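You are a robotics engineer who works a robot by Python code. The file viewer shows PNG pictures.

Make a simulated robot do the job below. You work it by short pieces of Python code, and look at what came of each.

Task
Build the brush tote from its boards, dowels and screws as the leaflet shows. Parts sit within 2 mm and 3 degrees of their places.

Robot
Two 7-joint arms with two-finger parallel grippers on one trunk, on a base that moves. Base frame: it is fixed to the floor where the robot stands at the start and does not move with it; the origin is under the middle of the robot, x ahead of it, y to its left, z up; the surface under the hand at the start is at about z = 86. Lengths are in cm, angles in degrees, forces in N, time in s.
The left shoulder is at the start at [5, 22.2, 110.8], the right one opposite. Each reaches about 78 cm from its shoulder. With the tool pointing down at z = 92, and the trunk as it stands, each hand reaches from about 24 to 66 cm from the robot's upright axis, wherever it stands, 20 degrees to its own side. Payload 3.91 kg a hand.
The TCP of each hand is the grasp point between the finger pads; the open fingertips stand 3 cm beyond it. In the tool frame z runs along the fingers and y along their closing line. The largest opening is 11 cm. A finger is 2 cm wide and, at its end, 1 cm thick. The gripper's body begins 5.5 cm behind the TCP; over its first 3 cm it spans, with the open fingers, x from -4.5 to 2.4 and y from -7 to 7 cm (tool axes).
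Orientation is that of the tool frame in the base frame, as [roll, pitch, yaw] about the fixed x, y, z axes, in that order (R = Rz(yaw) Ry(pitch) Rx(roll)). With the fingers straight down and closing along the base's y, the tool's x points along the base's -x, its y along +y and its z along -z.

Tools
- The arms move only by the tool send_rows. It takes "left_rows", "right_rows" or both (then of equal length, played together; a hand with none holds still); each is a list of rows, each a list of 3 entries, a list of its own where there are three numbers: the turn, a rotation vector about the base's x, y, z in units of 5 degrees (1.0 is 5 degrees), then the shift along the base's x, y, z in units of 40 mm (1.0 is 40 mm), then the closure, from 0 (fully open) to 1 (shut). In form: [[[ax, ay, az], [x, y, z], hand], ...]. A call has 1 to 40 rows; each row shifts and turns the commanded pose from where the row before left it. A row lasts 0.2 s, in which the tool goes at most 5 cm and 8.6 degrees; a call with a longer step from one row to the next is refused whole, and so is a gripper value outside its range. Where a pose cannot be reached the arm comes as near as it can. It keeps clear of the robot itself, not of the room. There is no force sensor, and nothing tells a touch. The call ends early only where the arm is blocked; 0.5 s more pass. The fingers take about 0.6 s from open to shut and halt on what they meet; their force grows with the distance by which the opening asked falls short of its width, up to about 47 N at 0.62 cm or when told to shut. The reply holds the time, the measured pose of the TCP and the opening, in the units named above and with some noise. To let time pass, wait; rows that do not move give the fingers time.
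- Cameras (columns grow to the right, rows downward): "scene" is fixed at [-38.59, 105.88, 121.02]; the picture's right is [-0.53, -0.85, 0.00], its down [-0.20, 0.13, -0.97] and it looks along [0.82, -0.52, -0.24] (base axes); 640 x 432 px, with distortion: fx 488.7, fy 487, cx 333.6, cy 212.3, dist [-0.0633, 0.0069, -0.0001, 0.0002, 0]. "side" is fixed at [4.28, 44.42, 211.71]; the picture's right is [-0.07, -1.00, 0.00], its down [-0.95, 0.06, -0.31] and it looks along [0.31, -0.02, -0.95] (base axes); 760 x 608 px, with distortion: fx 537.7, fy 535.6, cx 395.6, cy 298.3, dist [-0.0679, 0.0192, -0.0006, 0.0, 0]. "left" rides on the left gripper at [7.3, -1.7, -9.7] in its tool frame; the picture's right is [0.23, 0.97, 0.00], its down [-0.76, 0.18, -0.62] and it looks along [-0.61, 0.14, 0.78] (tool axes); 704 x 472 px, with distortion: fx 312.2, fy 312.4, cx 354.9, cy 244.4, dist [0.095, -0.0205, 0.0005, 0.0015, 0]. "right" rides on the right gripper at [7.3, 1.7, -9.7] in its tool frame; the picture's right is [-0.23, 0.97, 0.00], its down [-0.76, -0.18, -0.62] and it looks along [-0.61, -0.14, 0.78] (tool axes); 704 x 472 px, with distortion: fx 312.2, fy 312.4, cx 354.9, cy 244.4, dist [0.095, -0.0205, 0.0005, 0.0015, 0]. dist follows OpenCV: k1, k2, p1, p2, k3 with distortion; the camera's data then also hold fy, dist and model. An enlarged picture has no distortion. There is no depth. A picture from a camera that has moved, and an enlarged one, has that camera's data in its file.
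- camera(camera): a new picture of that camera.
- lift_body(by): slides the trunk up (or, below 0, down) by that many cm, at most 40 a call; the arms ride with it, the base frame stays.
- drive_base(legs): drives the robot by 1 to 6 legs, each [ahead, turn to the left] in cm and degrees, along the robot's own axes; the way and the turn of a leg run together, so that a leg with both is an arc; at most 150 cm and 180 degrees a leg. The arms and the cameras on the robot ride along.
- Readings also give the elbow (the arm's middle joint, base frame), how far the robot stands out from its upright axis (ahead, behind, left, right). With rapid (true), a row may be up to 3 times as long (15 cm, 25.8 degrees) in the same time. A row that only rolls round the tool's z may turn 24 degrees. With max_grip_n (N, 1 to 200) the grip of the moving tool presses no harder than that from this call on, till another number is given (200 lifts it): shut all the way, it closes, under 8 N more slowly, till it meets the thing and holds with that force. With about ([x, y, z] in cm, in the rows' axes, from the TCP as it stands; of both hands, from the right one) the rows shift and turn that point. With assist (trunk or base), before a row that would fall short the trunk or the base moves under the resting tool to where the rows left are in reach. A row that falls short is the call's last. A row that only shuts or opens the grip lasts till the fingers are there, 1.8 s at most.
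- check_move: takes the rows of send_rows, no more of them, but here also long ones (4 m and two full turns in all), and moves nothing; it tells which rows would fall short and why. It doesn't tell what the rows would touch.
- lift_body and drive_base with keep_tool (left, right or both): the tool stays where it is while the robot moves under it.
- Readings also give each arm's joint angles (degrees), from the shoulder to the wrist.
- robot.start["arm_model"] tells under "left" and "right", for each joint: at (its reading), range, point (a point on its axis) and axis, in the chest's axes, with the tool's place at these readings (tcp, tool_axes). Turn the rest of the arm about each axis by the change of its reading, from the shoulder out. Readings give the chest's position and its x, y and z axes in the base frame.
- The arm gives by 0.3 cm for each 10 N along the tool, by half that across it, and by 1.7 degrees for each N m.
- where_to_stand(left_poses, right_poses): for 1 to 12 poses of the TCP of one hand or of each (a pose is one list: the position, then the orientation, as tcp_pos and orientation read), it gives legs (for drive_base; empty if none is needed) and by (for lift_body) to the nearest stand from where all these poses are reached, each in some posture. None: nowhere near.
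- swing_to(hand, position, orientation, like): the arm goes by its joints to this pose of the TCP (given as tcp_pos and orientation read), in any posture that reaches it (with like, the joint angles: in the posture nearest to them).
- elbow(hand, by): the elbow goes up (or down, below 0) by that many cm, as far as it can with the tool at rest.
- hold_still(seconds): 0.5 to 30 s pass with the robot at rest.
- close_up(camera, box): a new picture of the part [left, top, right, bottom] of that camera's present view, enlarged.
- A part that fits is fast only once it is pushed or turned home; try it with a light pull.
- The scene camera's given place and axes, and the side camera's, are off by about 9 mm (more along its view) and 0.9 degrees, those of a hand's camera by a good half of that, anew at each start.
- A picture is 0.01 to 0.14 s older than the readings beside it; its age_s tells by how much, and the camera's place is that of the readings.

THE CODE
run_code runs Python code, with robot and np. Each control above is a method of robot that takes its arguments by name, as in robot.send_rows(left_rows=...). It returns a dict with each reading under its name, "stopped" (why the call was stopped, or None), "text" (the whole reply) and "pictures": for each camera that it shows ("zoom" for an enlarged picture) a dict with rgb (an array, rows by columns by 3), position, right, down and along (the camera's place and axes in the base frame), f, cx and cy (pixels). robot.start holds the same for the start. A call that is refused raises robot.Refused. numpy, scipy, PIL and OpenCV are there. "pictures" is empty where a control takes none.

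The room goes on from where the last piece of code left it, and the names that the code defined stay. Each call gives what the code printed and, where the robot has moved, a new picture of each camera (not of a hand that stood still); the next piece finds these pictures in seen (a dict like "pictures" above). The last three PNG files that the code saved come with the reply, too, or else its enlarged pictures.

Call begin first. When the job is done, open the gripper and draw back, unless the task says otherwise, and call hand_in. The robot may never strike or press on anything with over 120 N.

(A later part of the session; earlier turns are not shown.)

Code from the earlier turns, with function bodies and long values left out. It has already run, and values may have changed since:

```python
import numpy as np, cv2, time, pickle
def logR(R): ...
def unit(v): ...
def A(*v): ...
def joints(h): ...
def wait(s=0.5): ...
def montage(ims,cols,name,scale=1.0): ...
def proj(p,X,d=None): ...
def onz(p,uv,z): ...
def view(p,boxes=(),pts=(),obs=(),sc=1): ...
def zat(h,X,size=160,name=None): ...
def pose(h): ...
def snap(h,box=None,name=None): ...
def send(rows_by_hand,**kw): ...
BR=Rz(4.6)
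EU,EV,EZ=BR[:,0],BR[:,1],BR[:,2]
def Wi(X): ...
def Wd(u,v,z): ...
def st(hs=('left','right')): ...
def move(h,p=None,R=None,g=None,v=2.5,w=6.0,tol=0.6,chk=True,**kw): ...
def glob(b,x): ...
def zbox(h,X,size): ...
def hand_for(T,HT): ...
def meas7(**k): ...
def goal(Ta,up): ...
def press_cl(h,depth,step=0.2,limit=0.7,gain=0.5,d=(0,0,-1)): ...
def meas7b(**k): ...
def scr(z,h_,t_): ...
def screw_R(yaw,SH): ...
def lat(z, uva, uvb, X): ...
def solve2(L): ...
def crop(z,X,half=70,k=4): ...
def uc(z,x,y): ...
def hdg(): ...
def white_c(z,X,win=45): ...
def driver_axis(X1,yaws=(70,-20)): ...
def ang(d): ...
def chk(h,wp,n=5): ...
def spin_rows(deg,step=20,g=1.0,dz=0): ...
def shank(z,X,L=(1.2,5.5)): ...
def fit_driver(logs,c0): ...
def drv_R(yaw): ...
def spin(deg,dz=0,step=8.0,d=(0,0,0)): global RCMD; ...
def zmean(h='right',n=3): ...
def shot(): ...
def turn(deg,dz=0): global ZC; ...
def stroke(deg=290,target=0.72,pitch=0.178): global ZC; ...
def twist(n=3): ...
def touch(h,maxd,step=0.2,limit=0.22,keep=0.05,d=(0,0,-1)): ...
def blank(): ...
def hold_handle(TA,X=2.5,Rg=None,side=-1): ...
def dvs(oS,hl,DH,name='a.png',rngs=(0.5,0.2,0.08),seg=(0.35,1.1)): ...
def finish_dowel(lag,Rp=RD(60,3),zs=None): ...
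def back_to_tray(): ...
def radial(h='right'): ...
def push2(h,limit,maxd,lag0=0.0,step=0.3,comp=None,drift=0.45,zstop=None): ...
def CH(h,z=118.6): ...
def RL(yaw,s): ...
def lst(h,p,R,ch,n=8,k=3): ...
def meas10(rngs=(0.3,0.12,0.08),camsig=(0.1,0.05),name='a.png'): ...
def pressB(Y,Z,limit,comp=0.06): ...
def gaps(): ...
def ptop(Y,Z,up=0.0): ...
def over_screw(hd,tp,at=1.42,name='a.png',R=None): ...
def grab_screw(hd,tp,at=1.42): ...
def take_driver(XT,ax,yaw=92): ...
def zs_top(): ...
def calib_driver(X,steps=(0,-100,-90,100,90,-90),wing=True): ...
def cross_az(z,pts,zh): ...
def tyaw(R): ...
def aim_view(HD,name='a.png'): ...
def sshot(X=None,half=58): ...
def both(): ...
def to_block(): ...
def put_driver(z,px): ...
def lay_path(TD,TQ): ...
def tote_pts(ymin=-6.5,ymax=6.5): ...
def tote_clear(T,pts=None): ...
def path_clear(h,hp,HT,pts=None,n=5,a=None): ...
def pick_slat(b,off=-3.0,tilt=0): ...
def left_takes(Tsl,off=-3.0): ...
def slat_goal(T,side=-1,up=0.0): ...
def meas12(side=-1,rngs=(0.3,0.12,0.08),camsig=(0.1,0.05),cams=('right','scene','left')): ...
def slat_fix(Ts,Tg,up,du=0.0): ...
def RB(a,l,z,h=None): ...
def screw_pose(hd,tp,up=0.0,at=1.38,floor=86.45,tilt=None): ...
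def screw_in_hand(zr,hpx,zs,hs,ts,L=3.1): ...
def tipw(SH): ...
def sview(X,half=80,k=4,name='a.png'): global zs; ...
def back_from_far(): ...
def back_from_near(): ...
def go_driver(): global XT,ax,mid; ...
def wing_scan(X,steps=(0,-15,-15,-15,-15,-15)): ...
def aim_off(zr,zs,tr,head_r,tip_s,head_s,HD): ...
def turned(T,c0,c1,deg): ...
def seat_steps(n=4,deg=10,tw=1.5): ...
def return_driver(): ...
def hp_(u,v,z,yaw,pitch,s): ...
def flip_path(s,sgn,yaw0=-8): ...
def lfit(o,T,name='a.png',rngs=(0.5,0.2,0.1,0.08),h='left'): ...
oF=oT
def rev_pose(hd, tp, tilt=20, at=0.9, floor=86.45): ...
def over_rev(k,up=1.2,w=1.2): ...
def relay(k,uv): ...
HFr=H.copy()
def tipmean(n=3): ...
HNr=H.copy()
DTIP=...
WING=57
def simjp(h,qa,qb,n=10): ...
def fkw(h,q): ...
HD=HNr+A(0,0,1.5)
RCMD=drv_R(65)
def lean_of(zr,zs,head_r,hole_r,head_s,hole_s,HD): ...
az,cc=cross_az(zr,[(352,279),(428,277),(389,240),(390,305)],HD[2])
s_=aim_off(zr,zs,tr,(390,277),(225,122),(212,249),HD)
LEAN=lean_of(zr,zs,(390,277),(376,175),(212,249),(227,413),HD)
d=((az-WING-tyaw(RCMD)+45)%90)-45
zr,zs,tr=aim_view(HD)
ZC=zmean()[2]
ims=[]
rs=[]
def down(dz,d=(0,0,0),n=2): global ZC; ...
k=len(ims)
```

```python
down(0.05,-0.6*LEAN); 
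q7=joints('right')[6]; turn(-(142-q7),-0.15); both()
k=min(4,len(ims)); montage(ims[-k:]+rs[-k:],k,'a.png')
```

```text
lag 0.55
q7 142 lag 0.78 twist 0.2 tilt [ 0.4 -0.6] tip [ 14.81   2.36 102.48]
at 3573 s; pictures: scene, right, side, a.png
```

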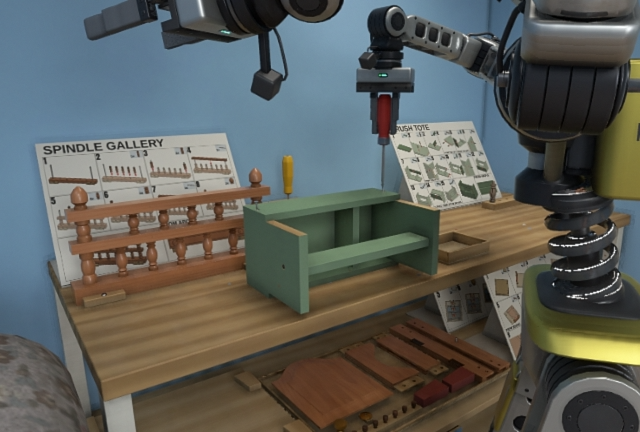

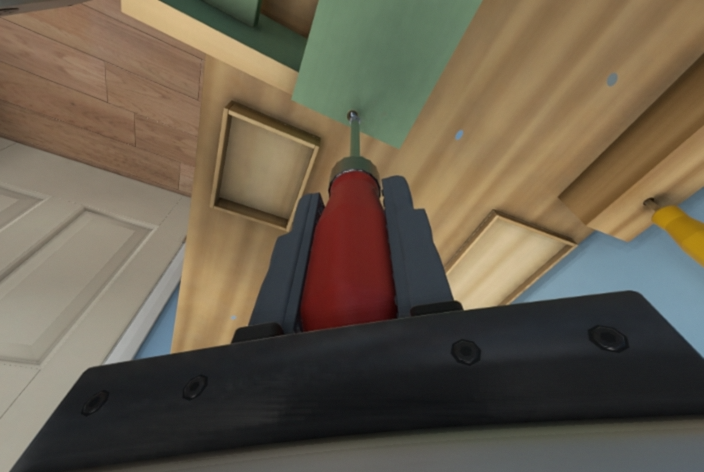

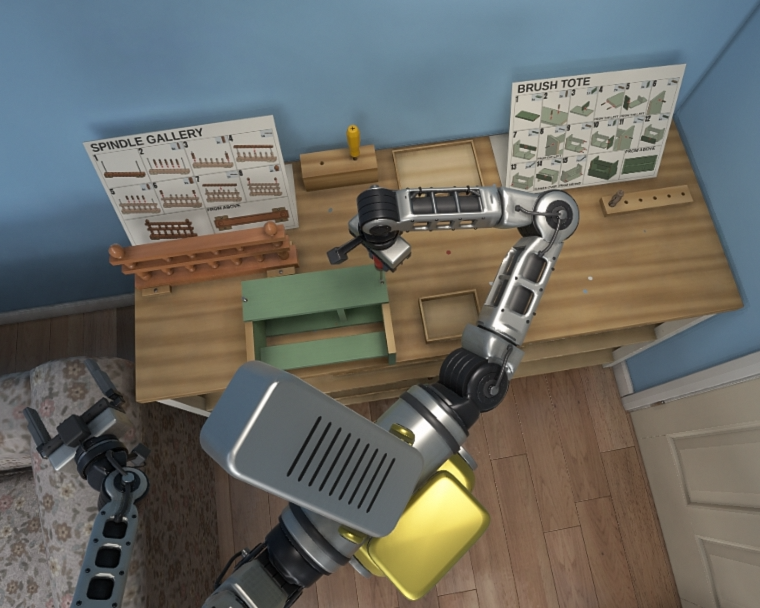

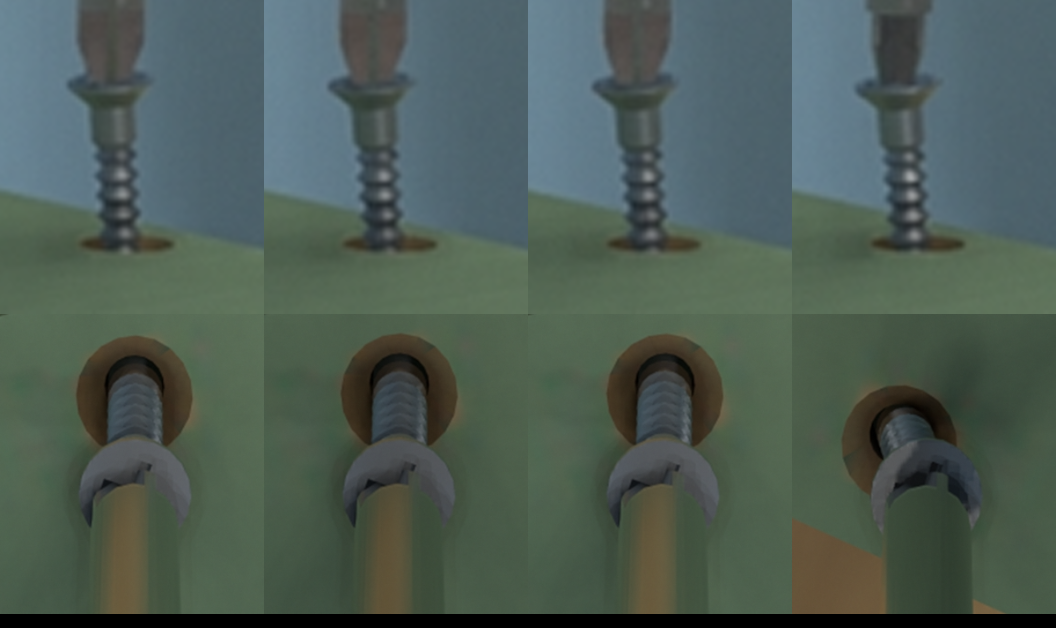

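```python
stroke(target=0.8); both()
k=min(4,len(ims)); montage(ims[-k:]+rs[-k:],k,'a.png')
```

```text
q7 143 lag 0.82 twist -0.2 tilt [ 0.3 -0.7] tip [ 14.77   2.56 102.22]
at 3589 s; pictures: scene, side, a.png
```

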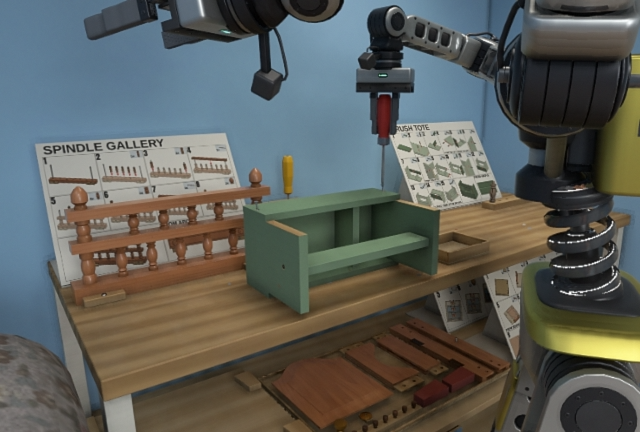

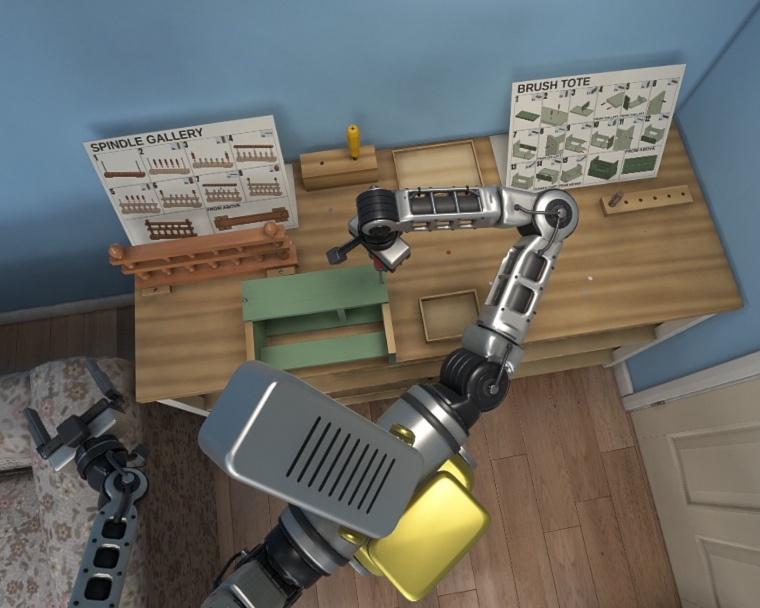

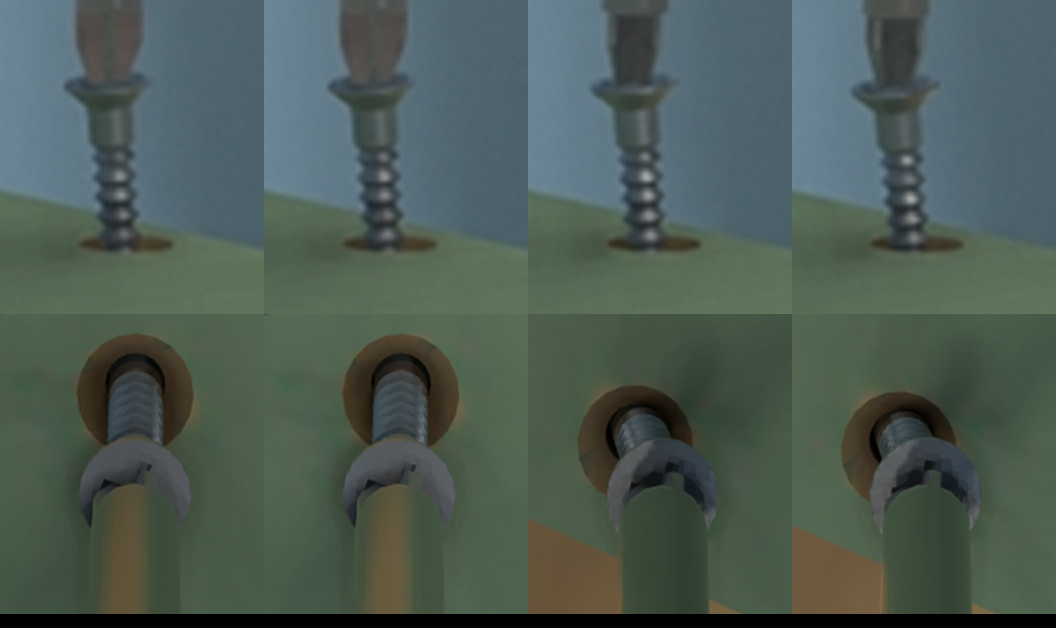

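```python
down(-0.5); spin(140); wait(); print(zmean()[2]-ZC); st(('right',)); P,R=pose('right'); print(logR(R@RCMD.T),Wi(P+R@DTIP))
zr,zs,tr=aim_view(HD)
```

```text
lag 0.44
0.4708180171740395
right uvz [ 14.71   2.49 116.34] z [ 0.009  0.024 -1.   ] x [-0.067 -0.997 -0.025] w 2.66 q [ 119.   70.  -96.  123.  110. -101.    3.] elb [ 12. -26. 128.]
[ 0.437 -0.478 -0.075] [ 14.788   2.487 102.371]
  shank r 0.271 score 2.4 off 0.14
at 3595 s; pictures: scene, right, side, a.png
```

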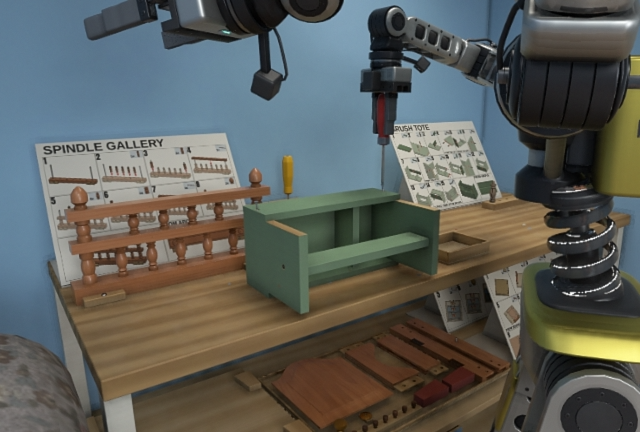

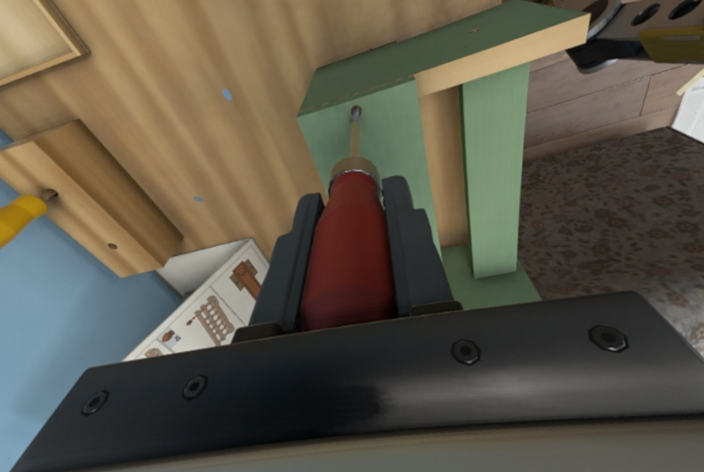

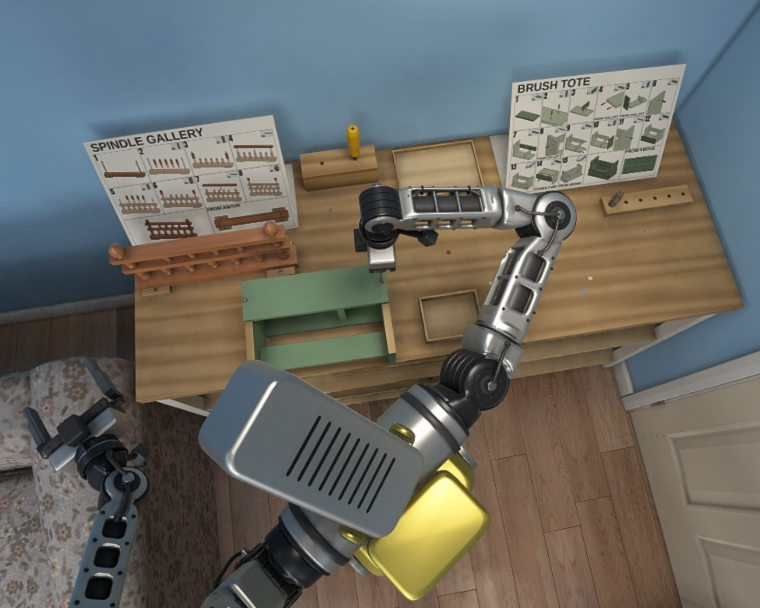

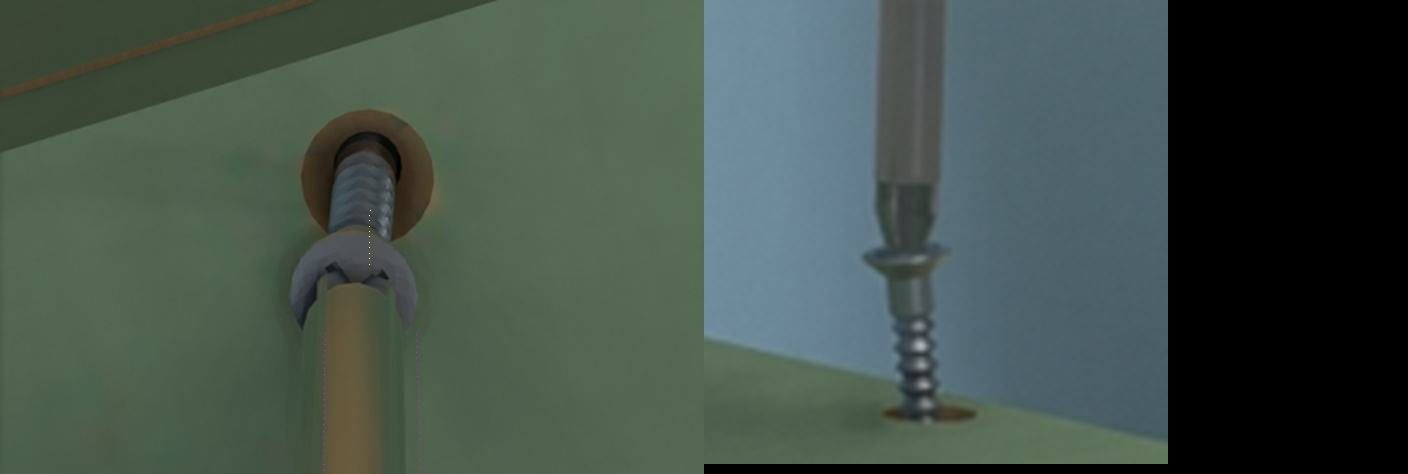

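```python
LEAN=lean_of(zr,zs,(354,292),(367,175),(907-704,257),(930-704,413),HD); print(BR.T@LEAN)
down(-0.35); down(0.0,-0.6*LEAN); P,R=pose('right'); print(logR(R@RCMD.T),Wi(P+R@DTIP))
zr,zs,tr=aim_view(HD)
```

```text
[(np.float64(-0.073), 0), (np.float64(0.228), np.float64(1.408))] -> [0.137 0.184 0.704]
hole [ 14.63   2.34 101.28] head [ 14.76   2.53 102.78] height 1.4083971004388758
[0.137 0.184 0.   ]
lag 0.13
lag 0.16
[ 0.31  -0.401  0.112] [ 14.688   2.294 102.41 ]
  shank r 0.270 score 2.5 off 0.14
at 3597 s; pictures: scene, side, a.png
```

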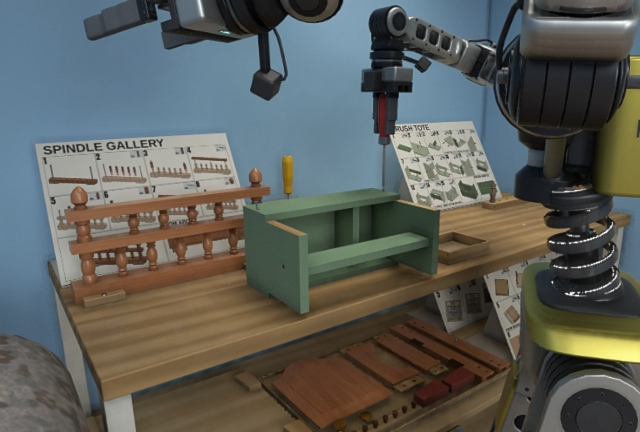

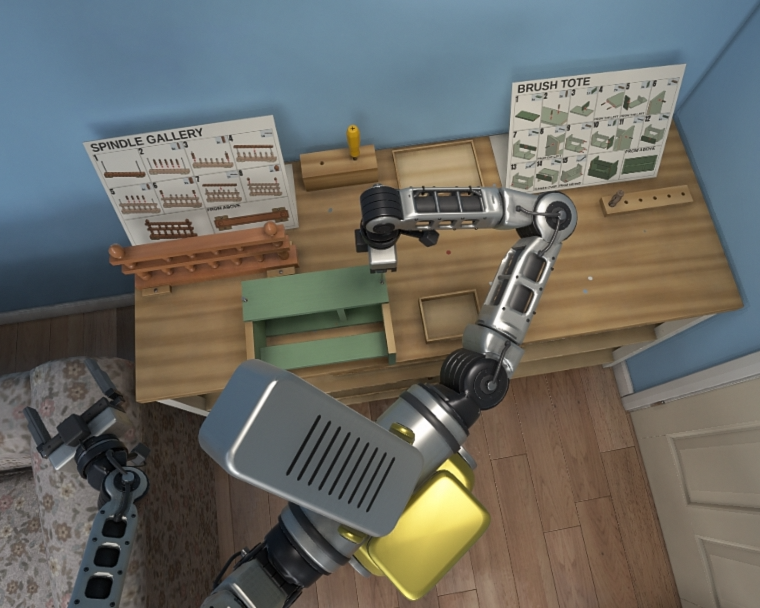

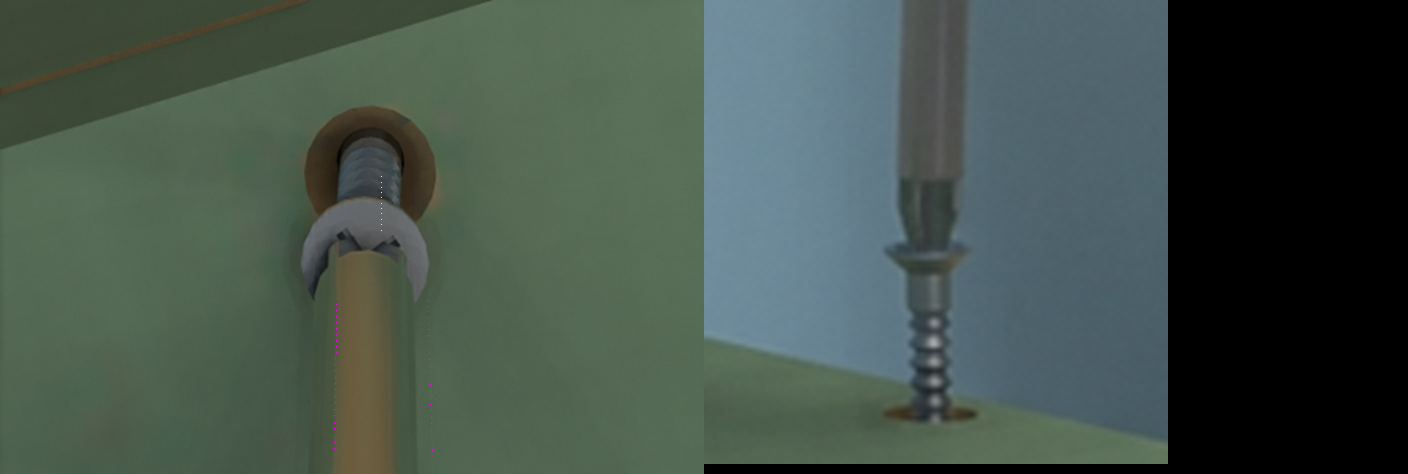

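```python
ims=[];rs=[]
down(0.1,Wd(-0.05,-0.02,0)); down(0.15)
turn(-70,-0.05); both(); turn(-69,-0.08); both()
k=min(4,len(ims)); montage(ims[-k:]+rs[-k:],k,'a.png')
```

```text
lag 0.23
lag 0.37
q7 73 lag 0.39 twist 0.0 tilt [ 0.3 -0.5] tip [ 14.68   2.27 102.34]
q7 142 lag 0.41 twist 0.1 tilt [ 0.1 -0.7] tip [ 14.79   2.3  102.28]
at 3605 s; pictures: scene, right, side, a.png
```

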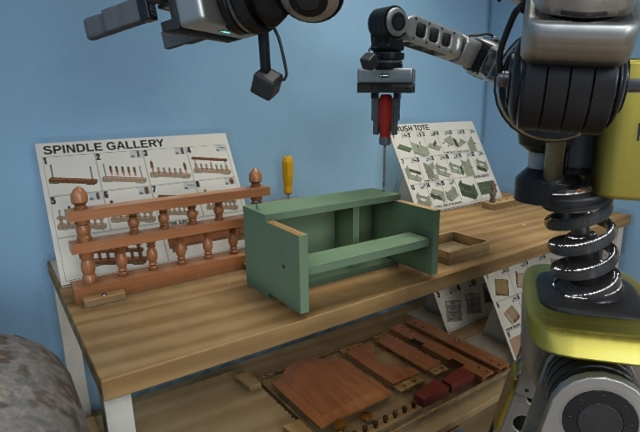

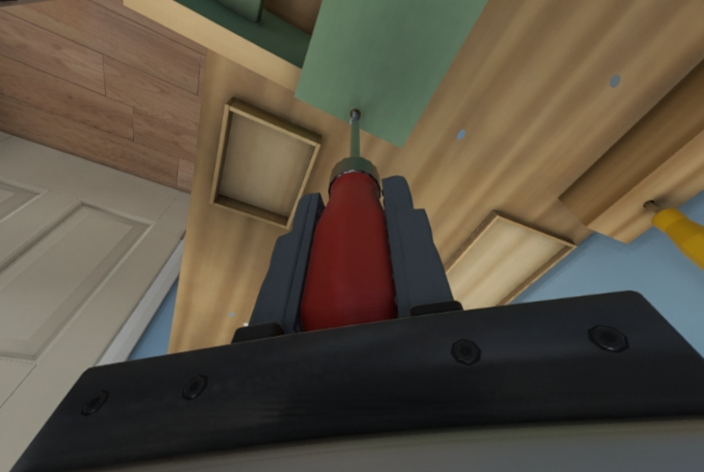

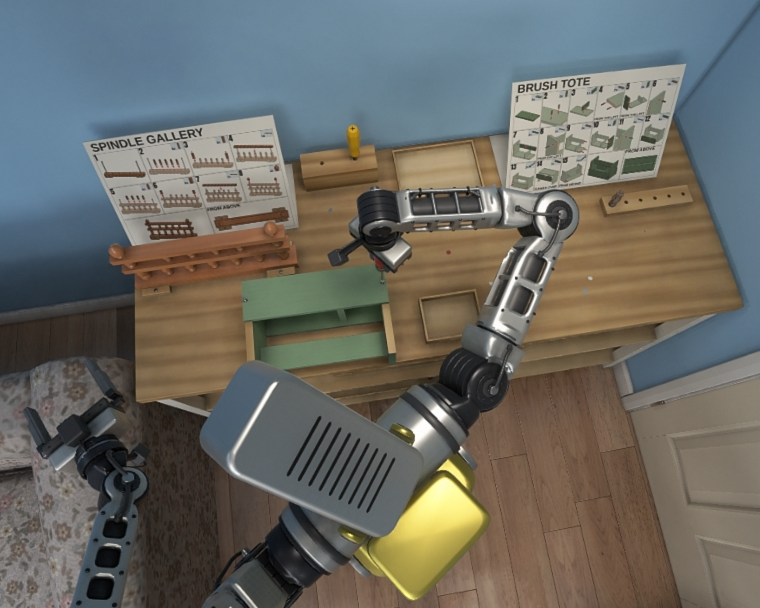

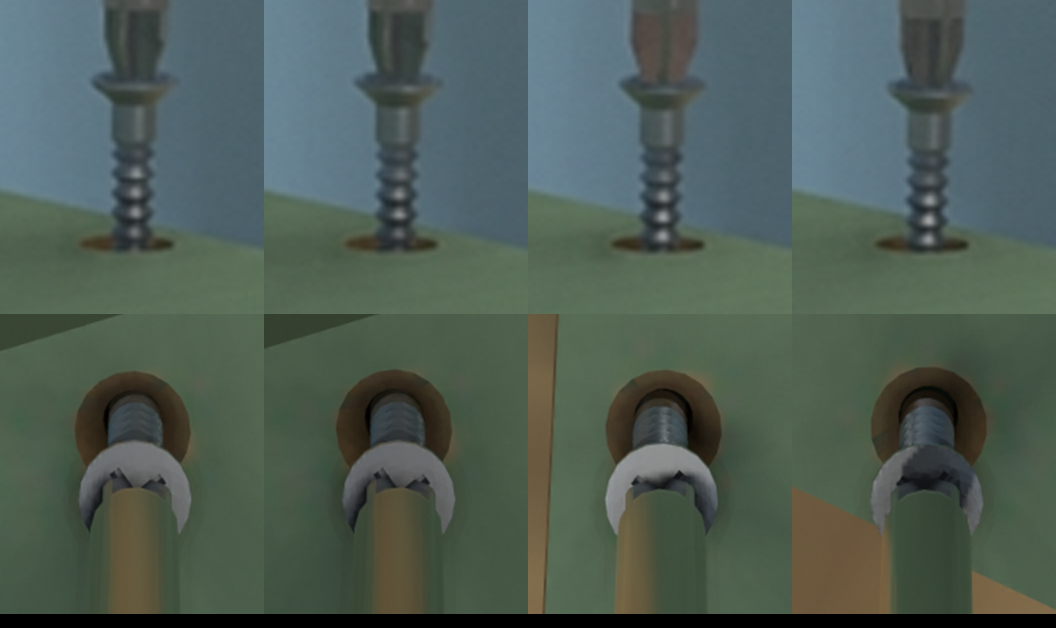

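```python
stroke(target=0.55); both(); stroke(target=0.7); both()
k=min(4,len(ims)); montage(ims[-k:]+rs[-k:],k,'a.png')
```

```text
q7 142 lag 0.52 twist 0.1 tilt [ 0.2 -0.7] tip [ 14.72   2.24 102.1 ]
q7 143 lag 0.59 twist -0.2 tilt [-0.  -0.9] tip [ 14.79   2.24 101.83]
at 3637 s; pictures: scene, right, side, a.png
```

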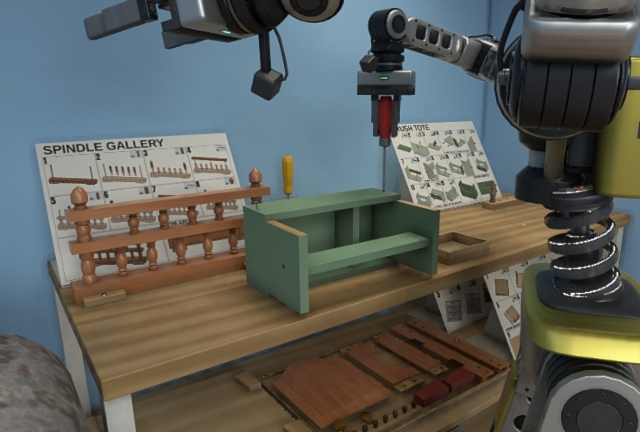

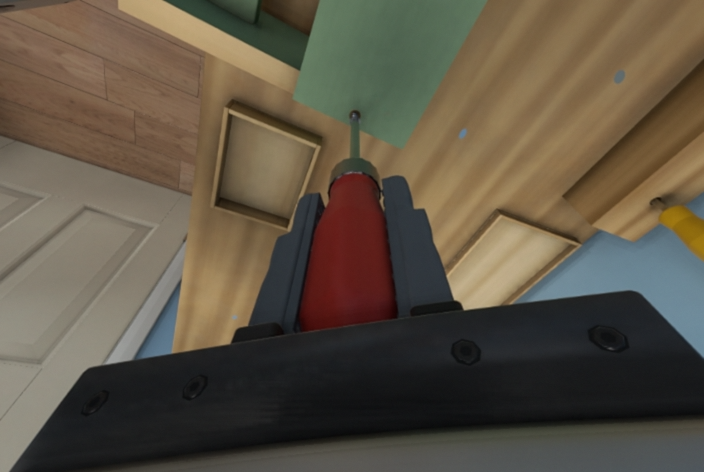

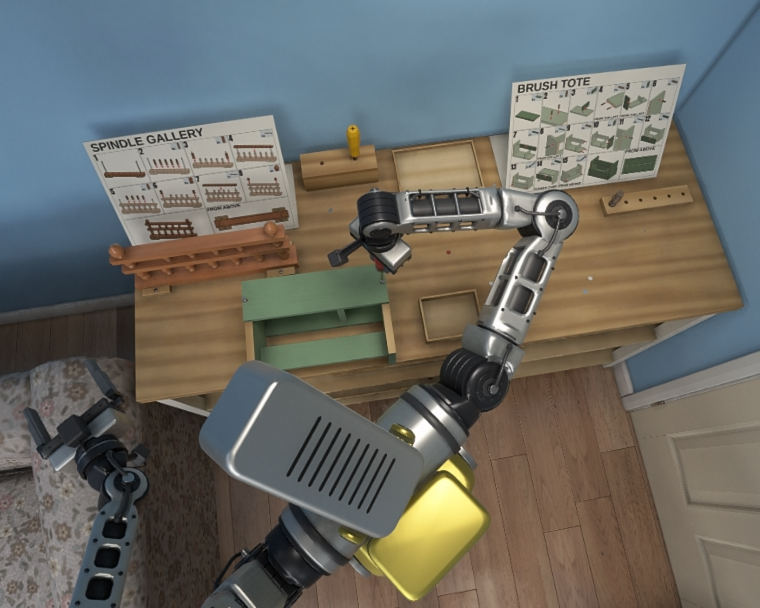

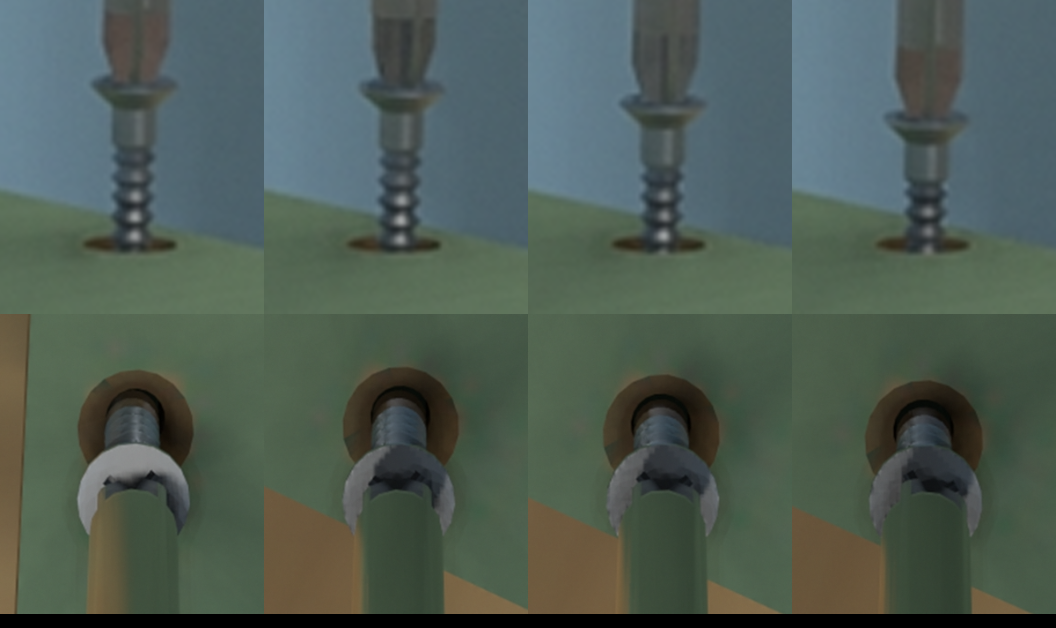

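```python
down(0.0,Wd(0.08,0,0))
for t in (0.85,1.0,1.1): stroke(target=t); both()
k=min(4,len(ims)); montage(ims[-k:]+rs[-k:],k,'b.png')
Ts,Tg=meas12(1,cams=('right','scene'))
```

```text
lag 0.62
q7 142 lag 0.72 twist 0.2 tilt [ 0.4 -0.4] tip [ 14.58   2.17 101.62]
q7 143 lag 0.85 twist -0.3 tilt [ 0.3 -0.5] tip [ 14.59   2.22 101.4 ]
q7 142 lag 1.12 twist -0.2 tilt [ 0.1 -0.7] tip [ 14.67   2.3  101.33]
  jfit edges 684 pins 0 holes 0 med 0.004 inl 1.00
near  off [-0.044  0.024  0.019] turn [-0.02 -0.08 -0.1 ]
far   off [0.009 0.023 0.008] turn [-0.02 -0.08 -0.1 ]
at 3687 s; pictures: scene, right, side, b.png, a.png
```

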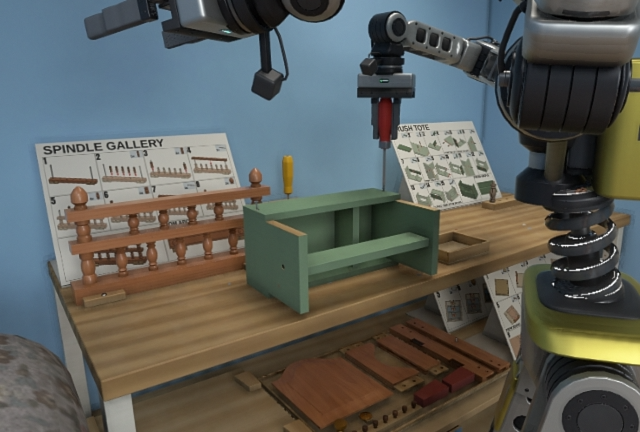

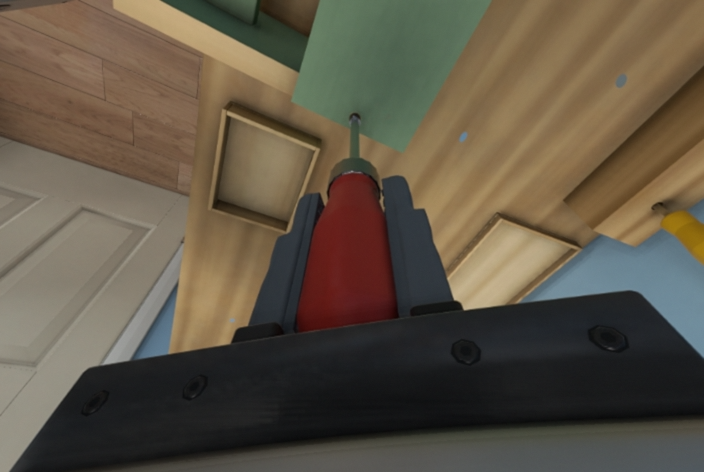

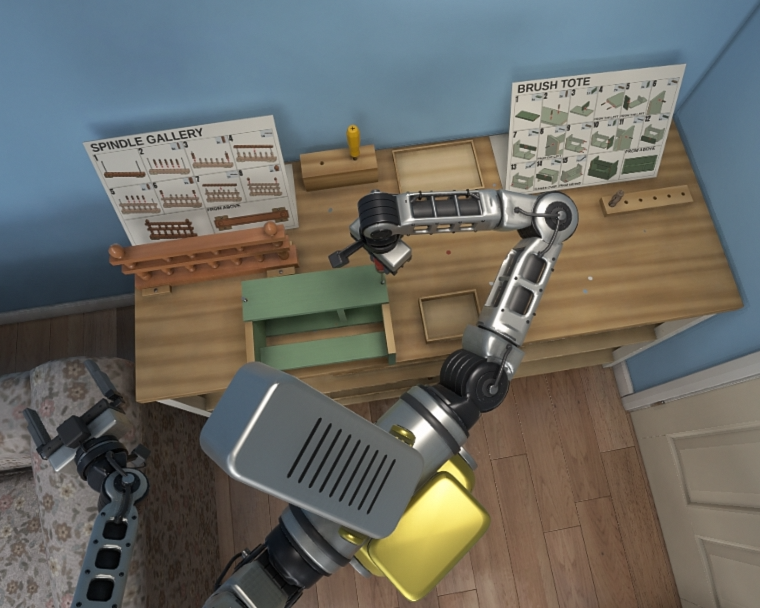

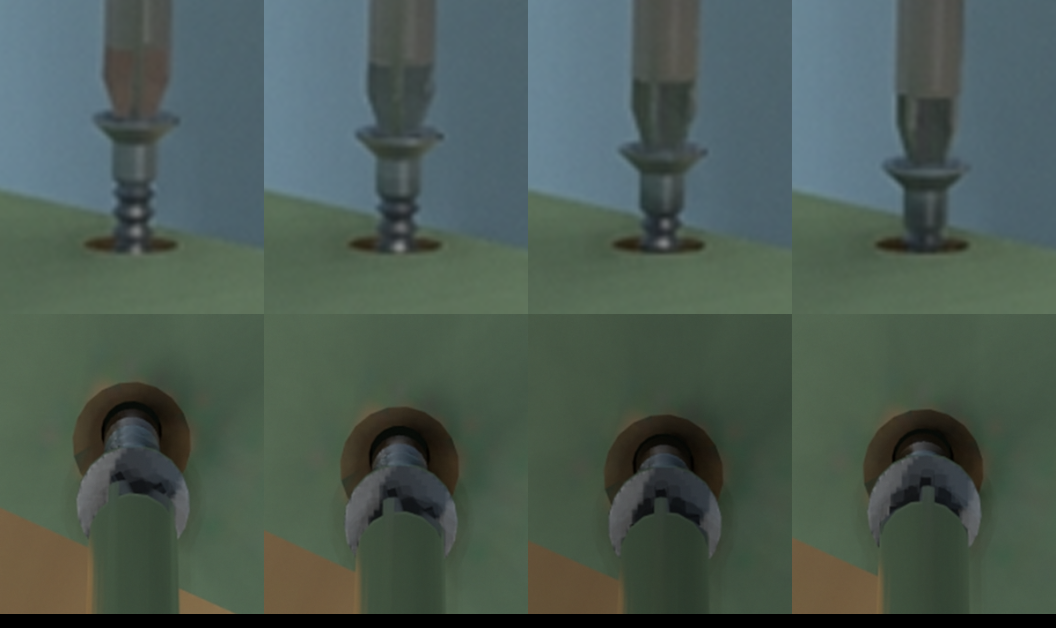

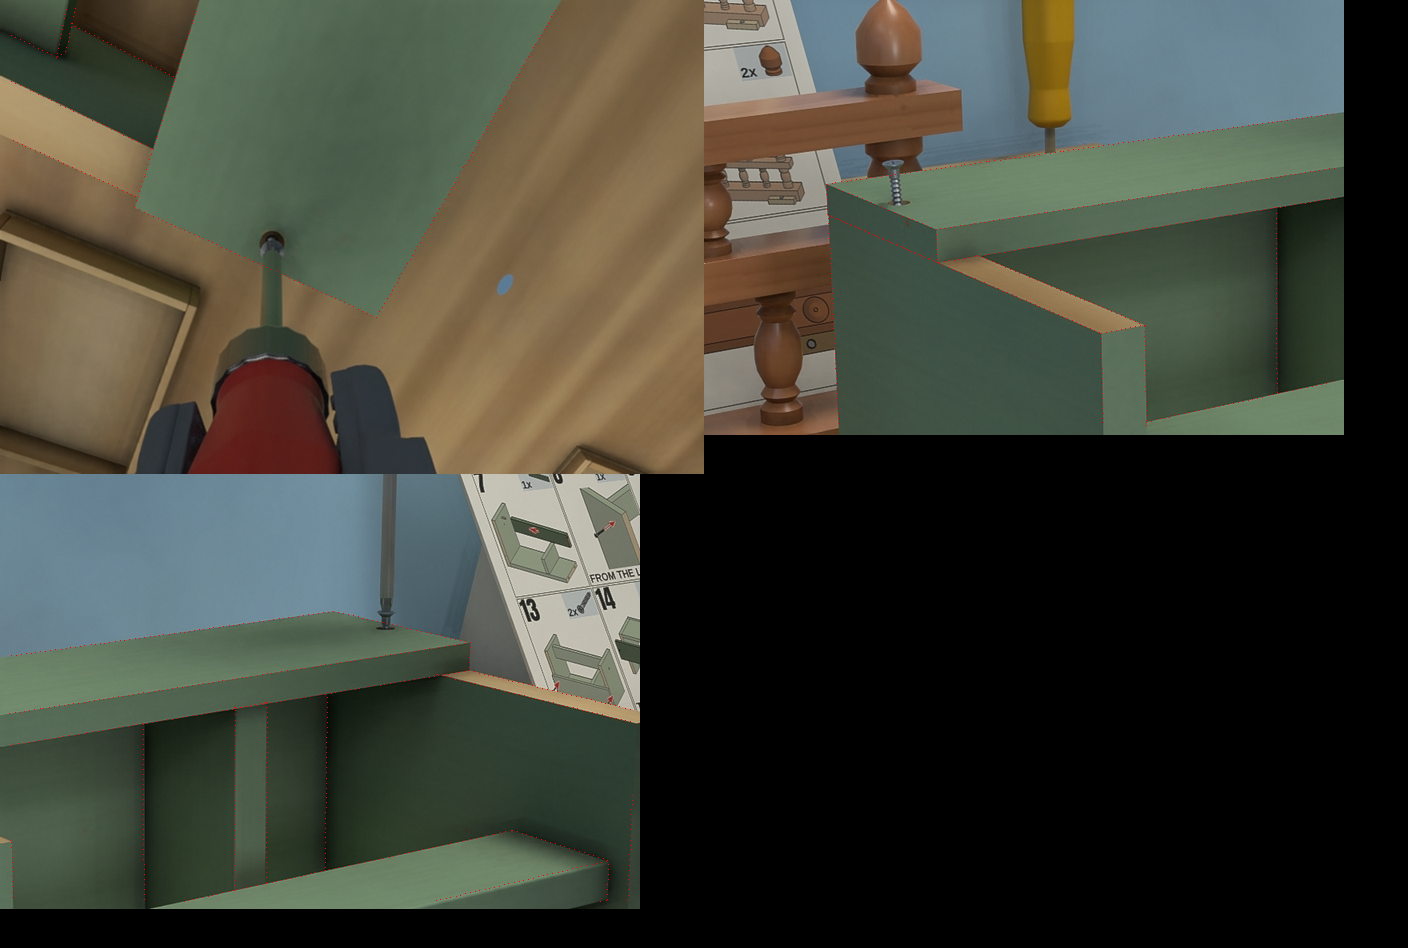

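```python
for t in (1.2,1.3,1.4,1.4): stroke(target=t); both()
k=5; montage(ims[-k:]+rs[-k:],k,'a.png')
```

```text
q7 142 lag 1.27 twist -0.5 tilt [ 0.3 -0.7] tip [ 14.78   2.32 101.19]
q7 142 lag 1.37 twist -0.4 tilt [ 0.4 -0.5] tip [ 14.66   2.28 101.05]
q7 142 lag 1.34 twist -0.6 tilt [ 0.6 -0.7] tip [ 14.77   2.35 100.84]
q7 143 lag 1.53 twist -1.0 tilt [ 0.3 -0.8] tip [ 14.72   2.36 100.85]
at 3751 s; pictures: scene, right, side, a.png
```

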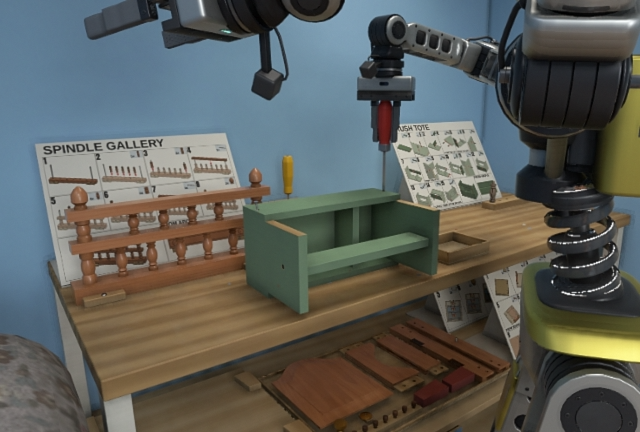

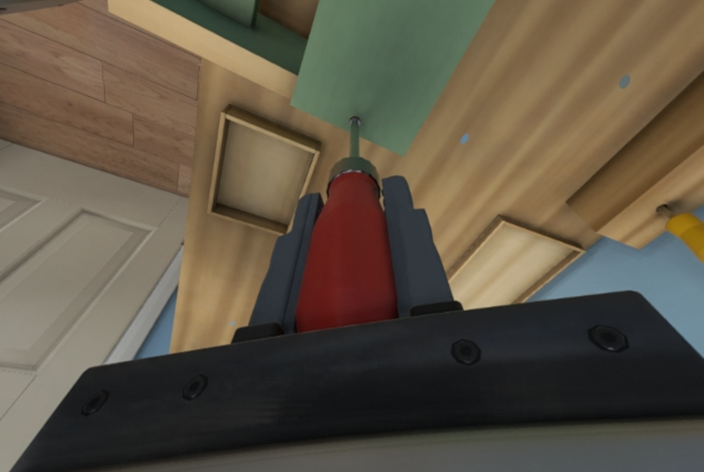

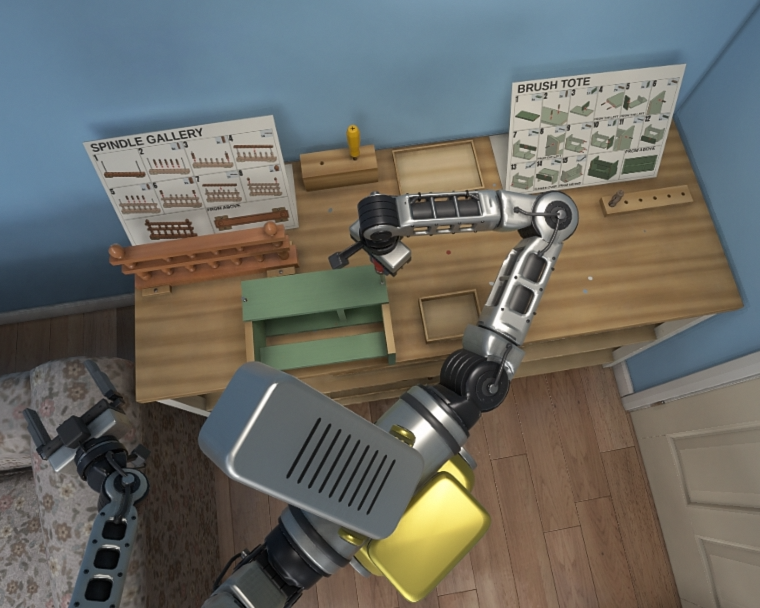

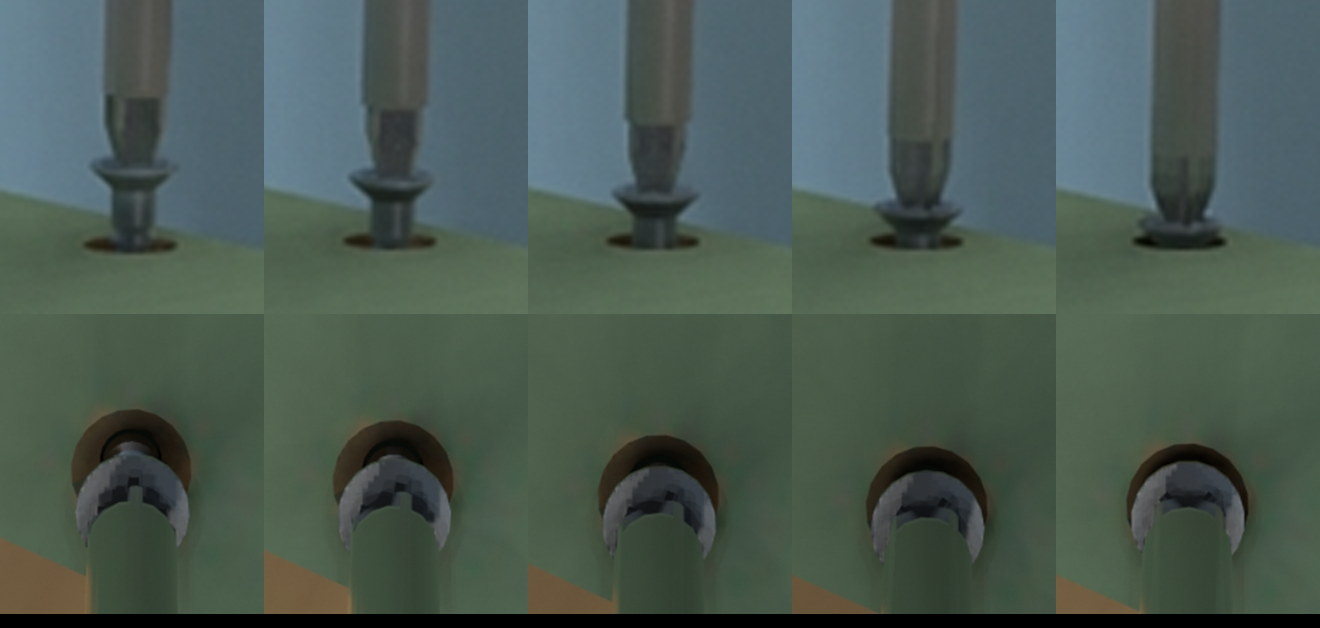

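```python
stroke(target=1.4); both()
spin(150); wait(); print(zmean()[2]-ZC, joints('right')[6]); both()
k=3; montage(ims[-k:]+rs[-k:],k,'a.png')
```

```text
q7 142 lag 1.37 twist -0.9 tilt [ 0.3 -0.7] tip [ 14.65   2.3  100.56]
1.3508641205589527 -7.5
at 3772 s; pictures: scene, right, side, a.png
```

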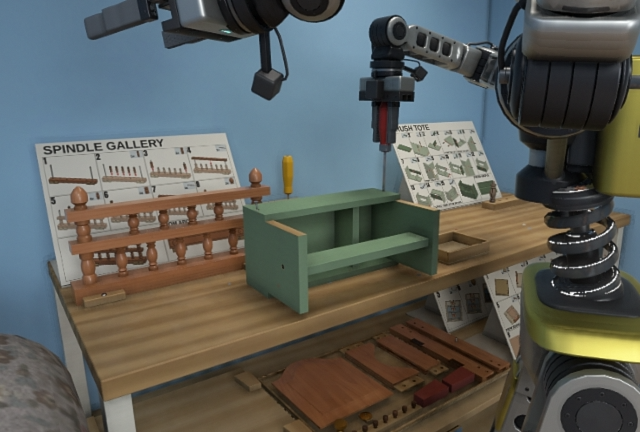

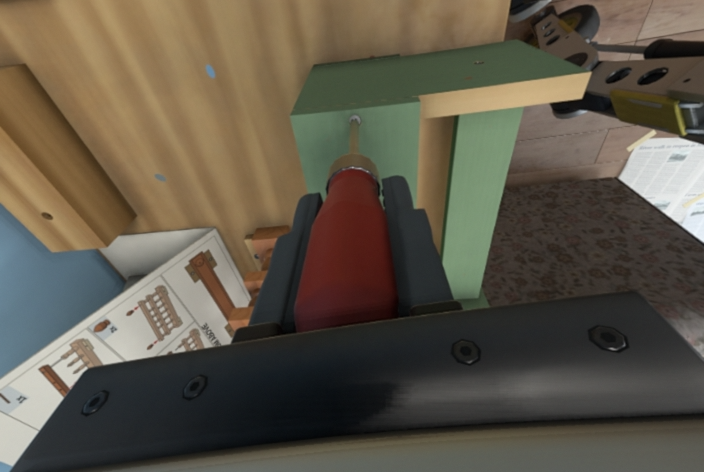

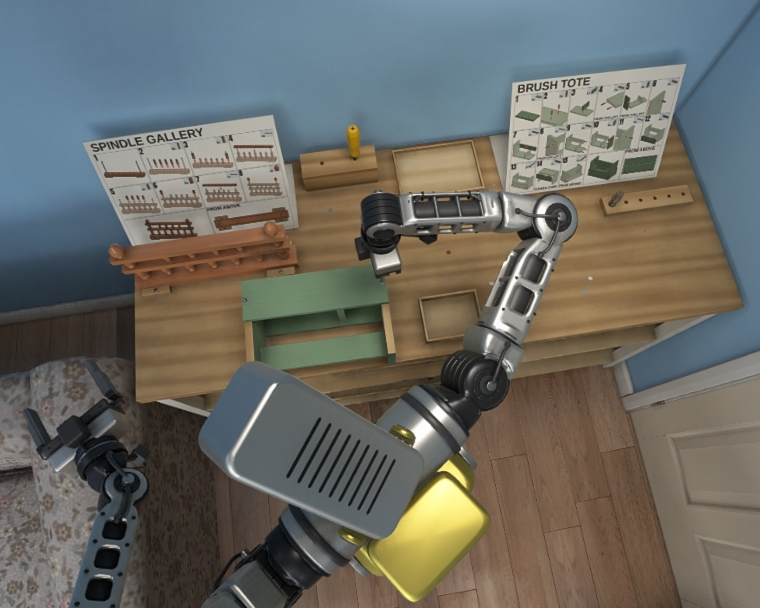

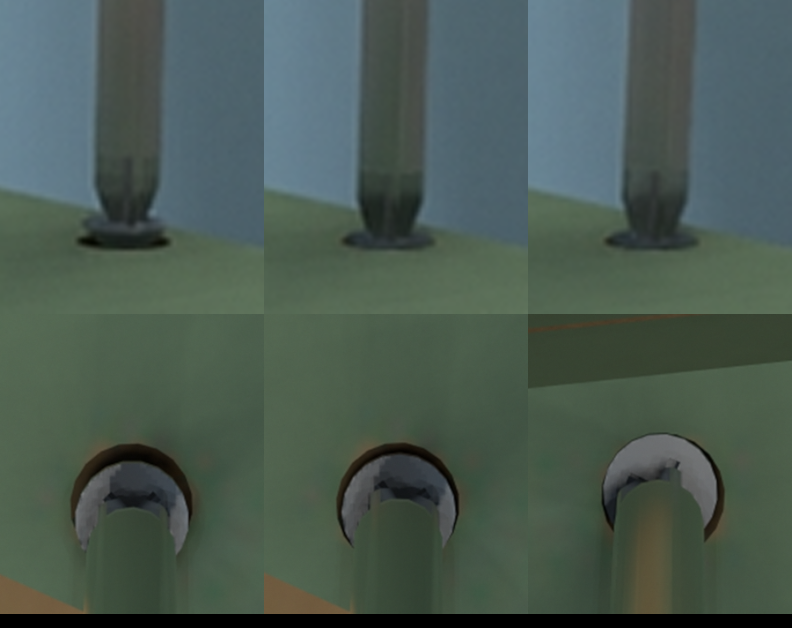

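```python
def seat_watch(XW,n=8,deg=10,rise=0.9,base=None):
    def patch():
        z=zat('scene',XW,107); g=cv2.cvtColor(view(z),cv2.COLOR_RGB2GRAY).astype(np.float32); return cv2.GaussianBlur(g,(0,0),1.5),z
    g0,z0=patch(); c=proj(z0,XW); c=np.round(np.ravel(c)).astype(int)
    x0,y0=max(c[0]-70,20),max(c[1]-70,20); tpl=g0[y0:y0+140,x0:x0+140]; tws=[]
    for i in range(n):
        spin(-deg); wait(); E=[]
        for _ in range(3): snap('right',box=[0,0,120,80]); P,R=pose('right'); E.append((P[2]-ZC,logR(R@RCMD.T)[2]))
        E=np.mean(E,0); g,_=patch(); m=cv2.matchTemplate(g,tpl,cv2.TM_CCOEFF_NORMED); _,mx,_,lc=cv2.minMaxLoc(m); sh=(lc[0]-x0,lc[1]-y0)
        print('q7 %.0f lag %.2f twist %.2f shift %s (%.2f)'%(joints('right')[6],*E,sh,mx)); tws.append(E[1])
        b=base if base is not None else np.min(tws)
        if abs(sh[0])>4 or E[1]-b>rise: break
    both(); k=min(4,len(ims)); montage(ims[-k:]+rs[-k:],k,'a.png')
XW=glob(oF['T'],A(-15.6,-1,20)); print(Wi(XW))
seat_watch(XW,n=8)
```

```text
[-1.012 32.983 92.654]
q7 2 lag 1.38 twist -1.46 shift (np.int64(0), np.int64(0)) (1.00)
q7 13 lag 1.35 twist -1.45 shift (np.int64(0), np.int64(0)) (1.00)
q7 23 lag 1.39 twist -1.44 shift (np.int64(0), np.int64(0)) (1.00)
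q7 32 lag 1.39 twist -1.08 shift (np.int64(0), np.int64(0)) (1.00)
q7 42 lag 1.40 twist -1.43 shift (np.int64(0), np.int64(0)) (1.00)
q7 52 lag 1.42 twist -0.98 shift (np.int64(0), np.int64(0)) (1.00)
q7 62 lag 1.40 twist -0.98 shift (np.int64(0), np.int64(0)) (1.00)
q7 72 lag 1.36 twist -1.19 shift (np.int64(0), np.int64(0)) (1.00)
at 3783 s; pictures: scene, right, side, a.png
```

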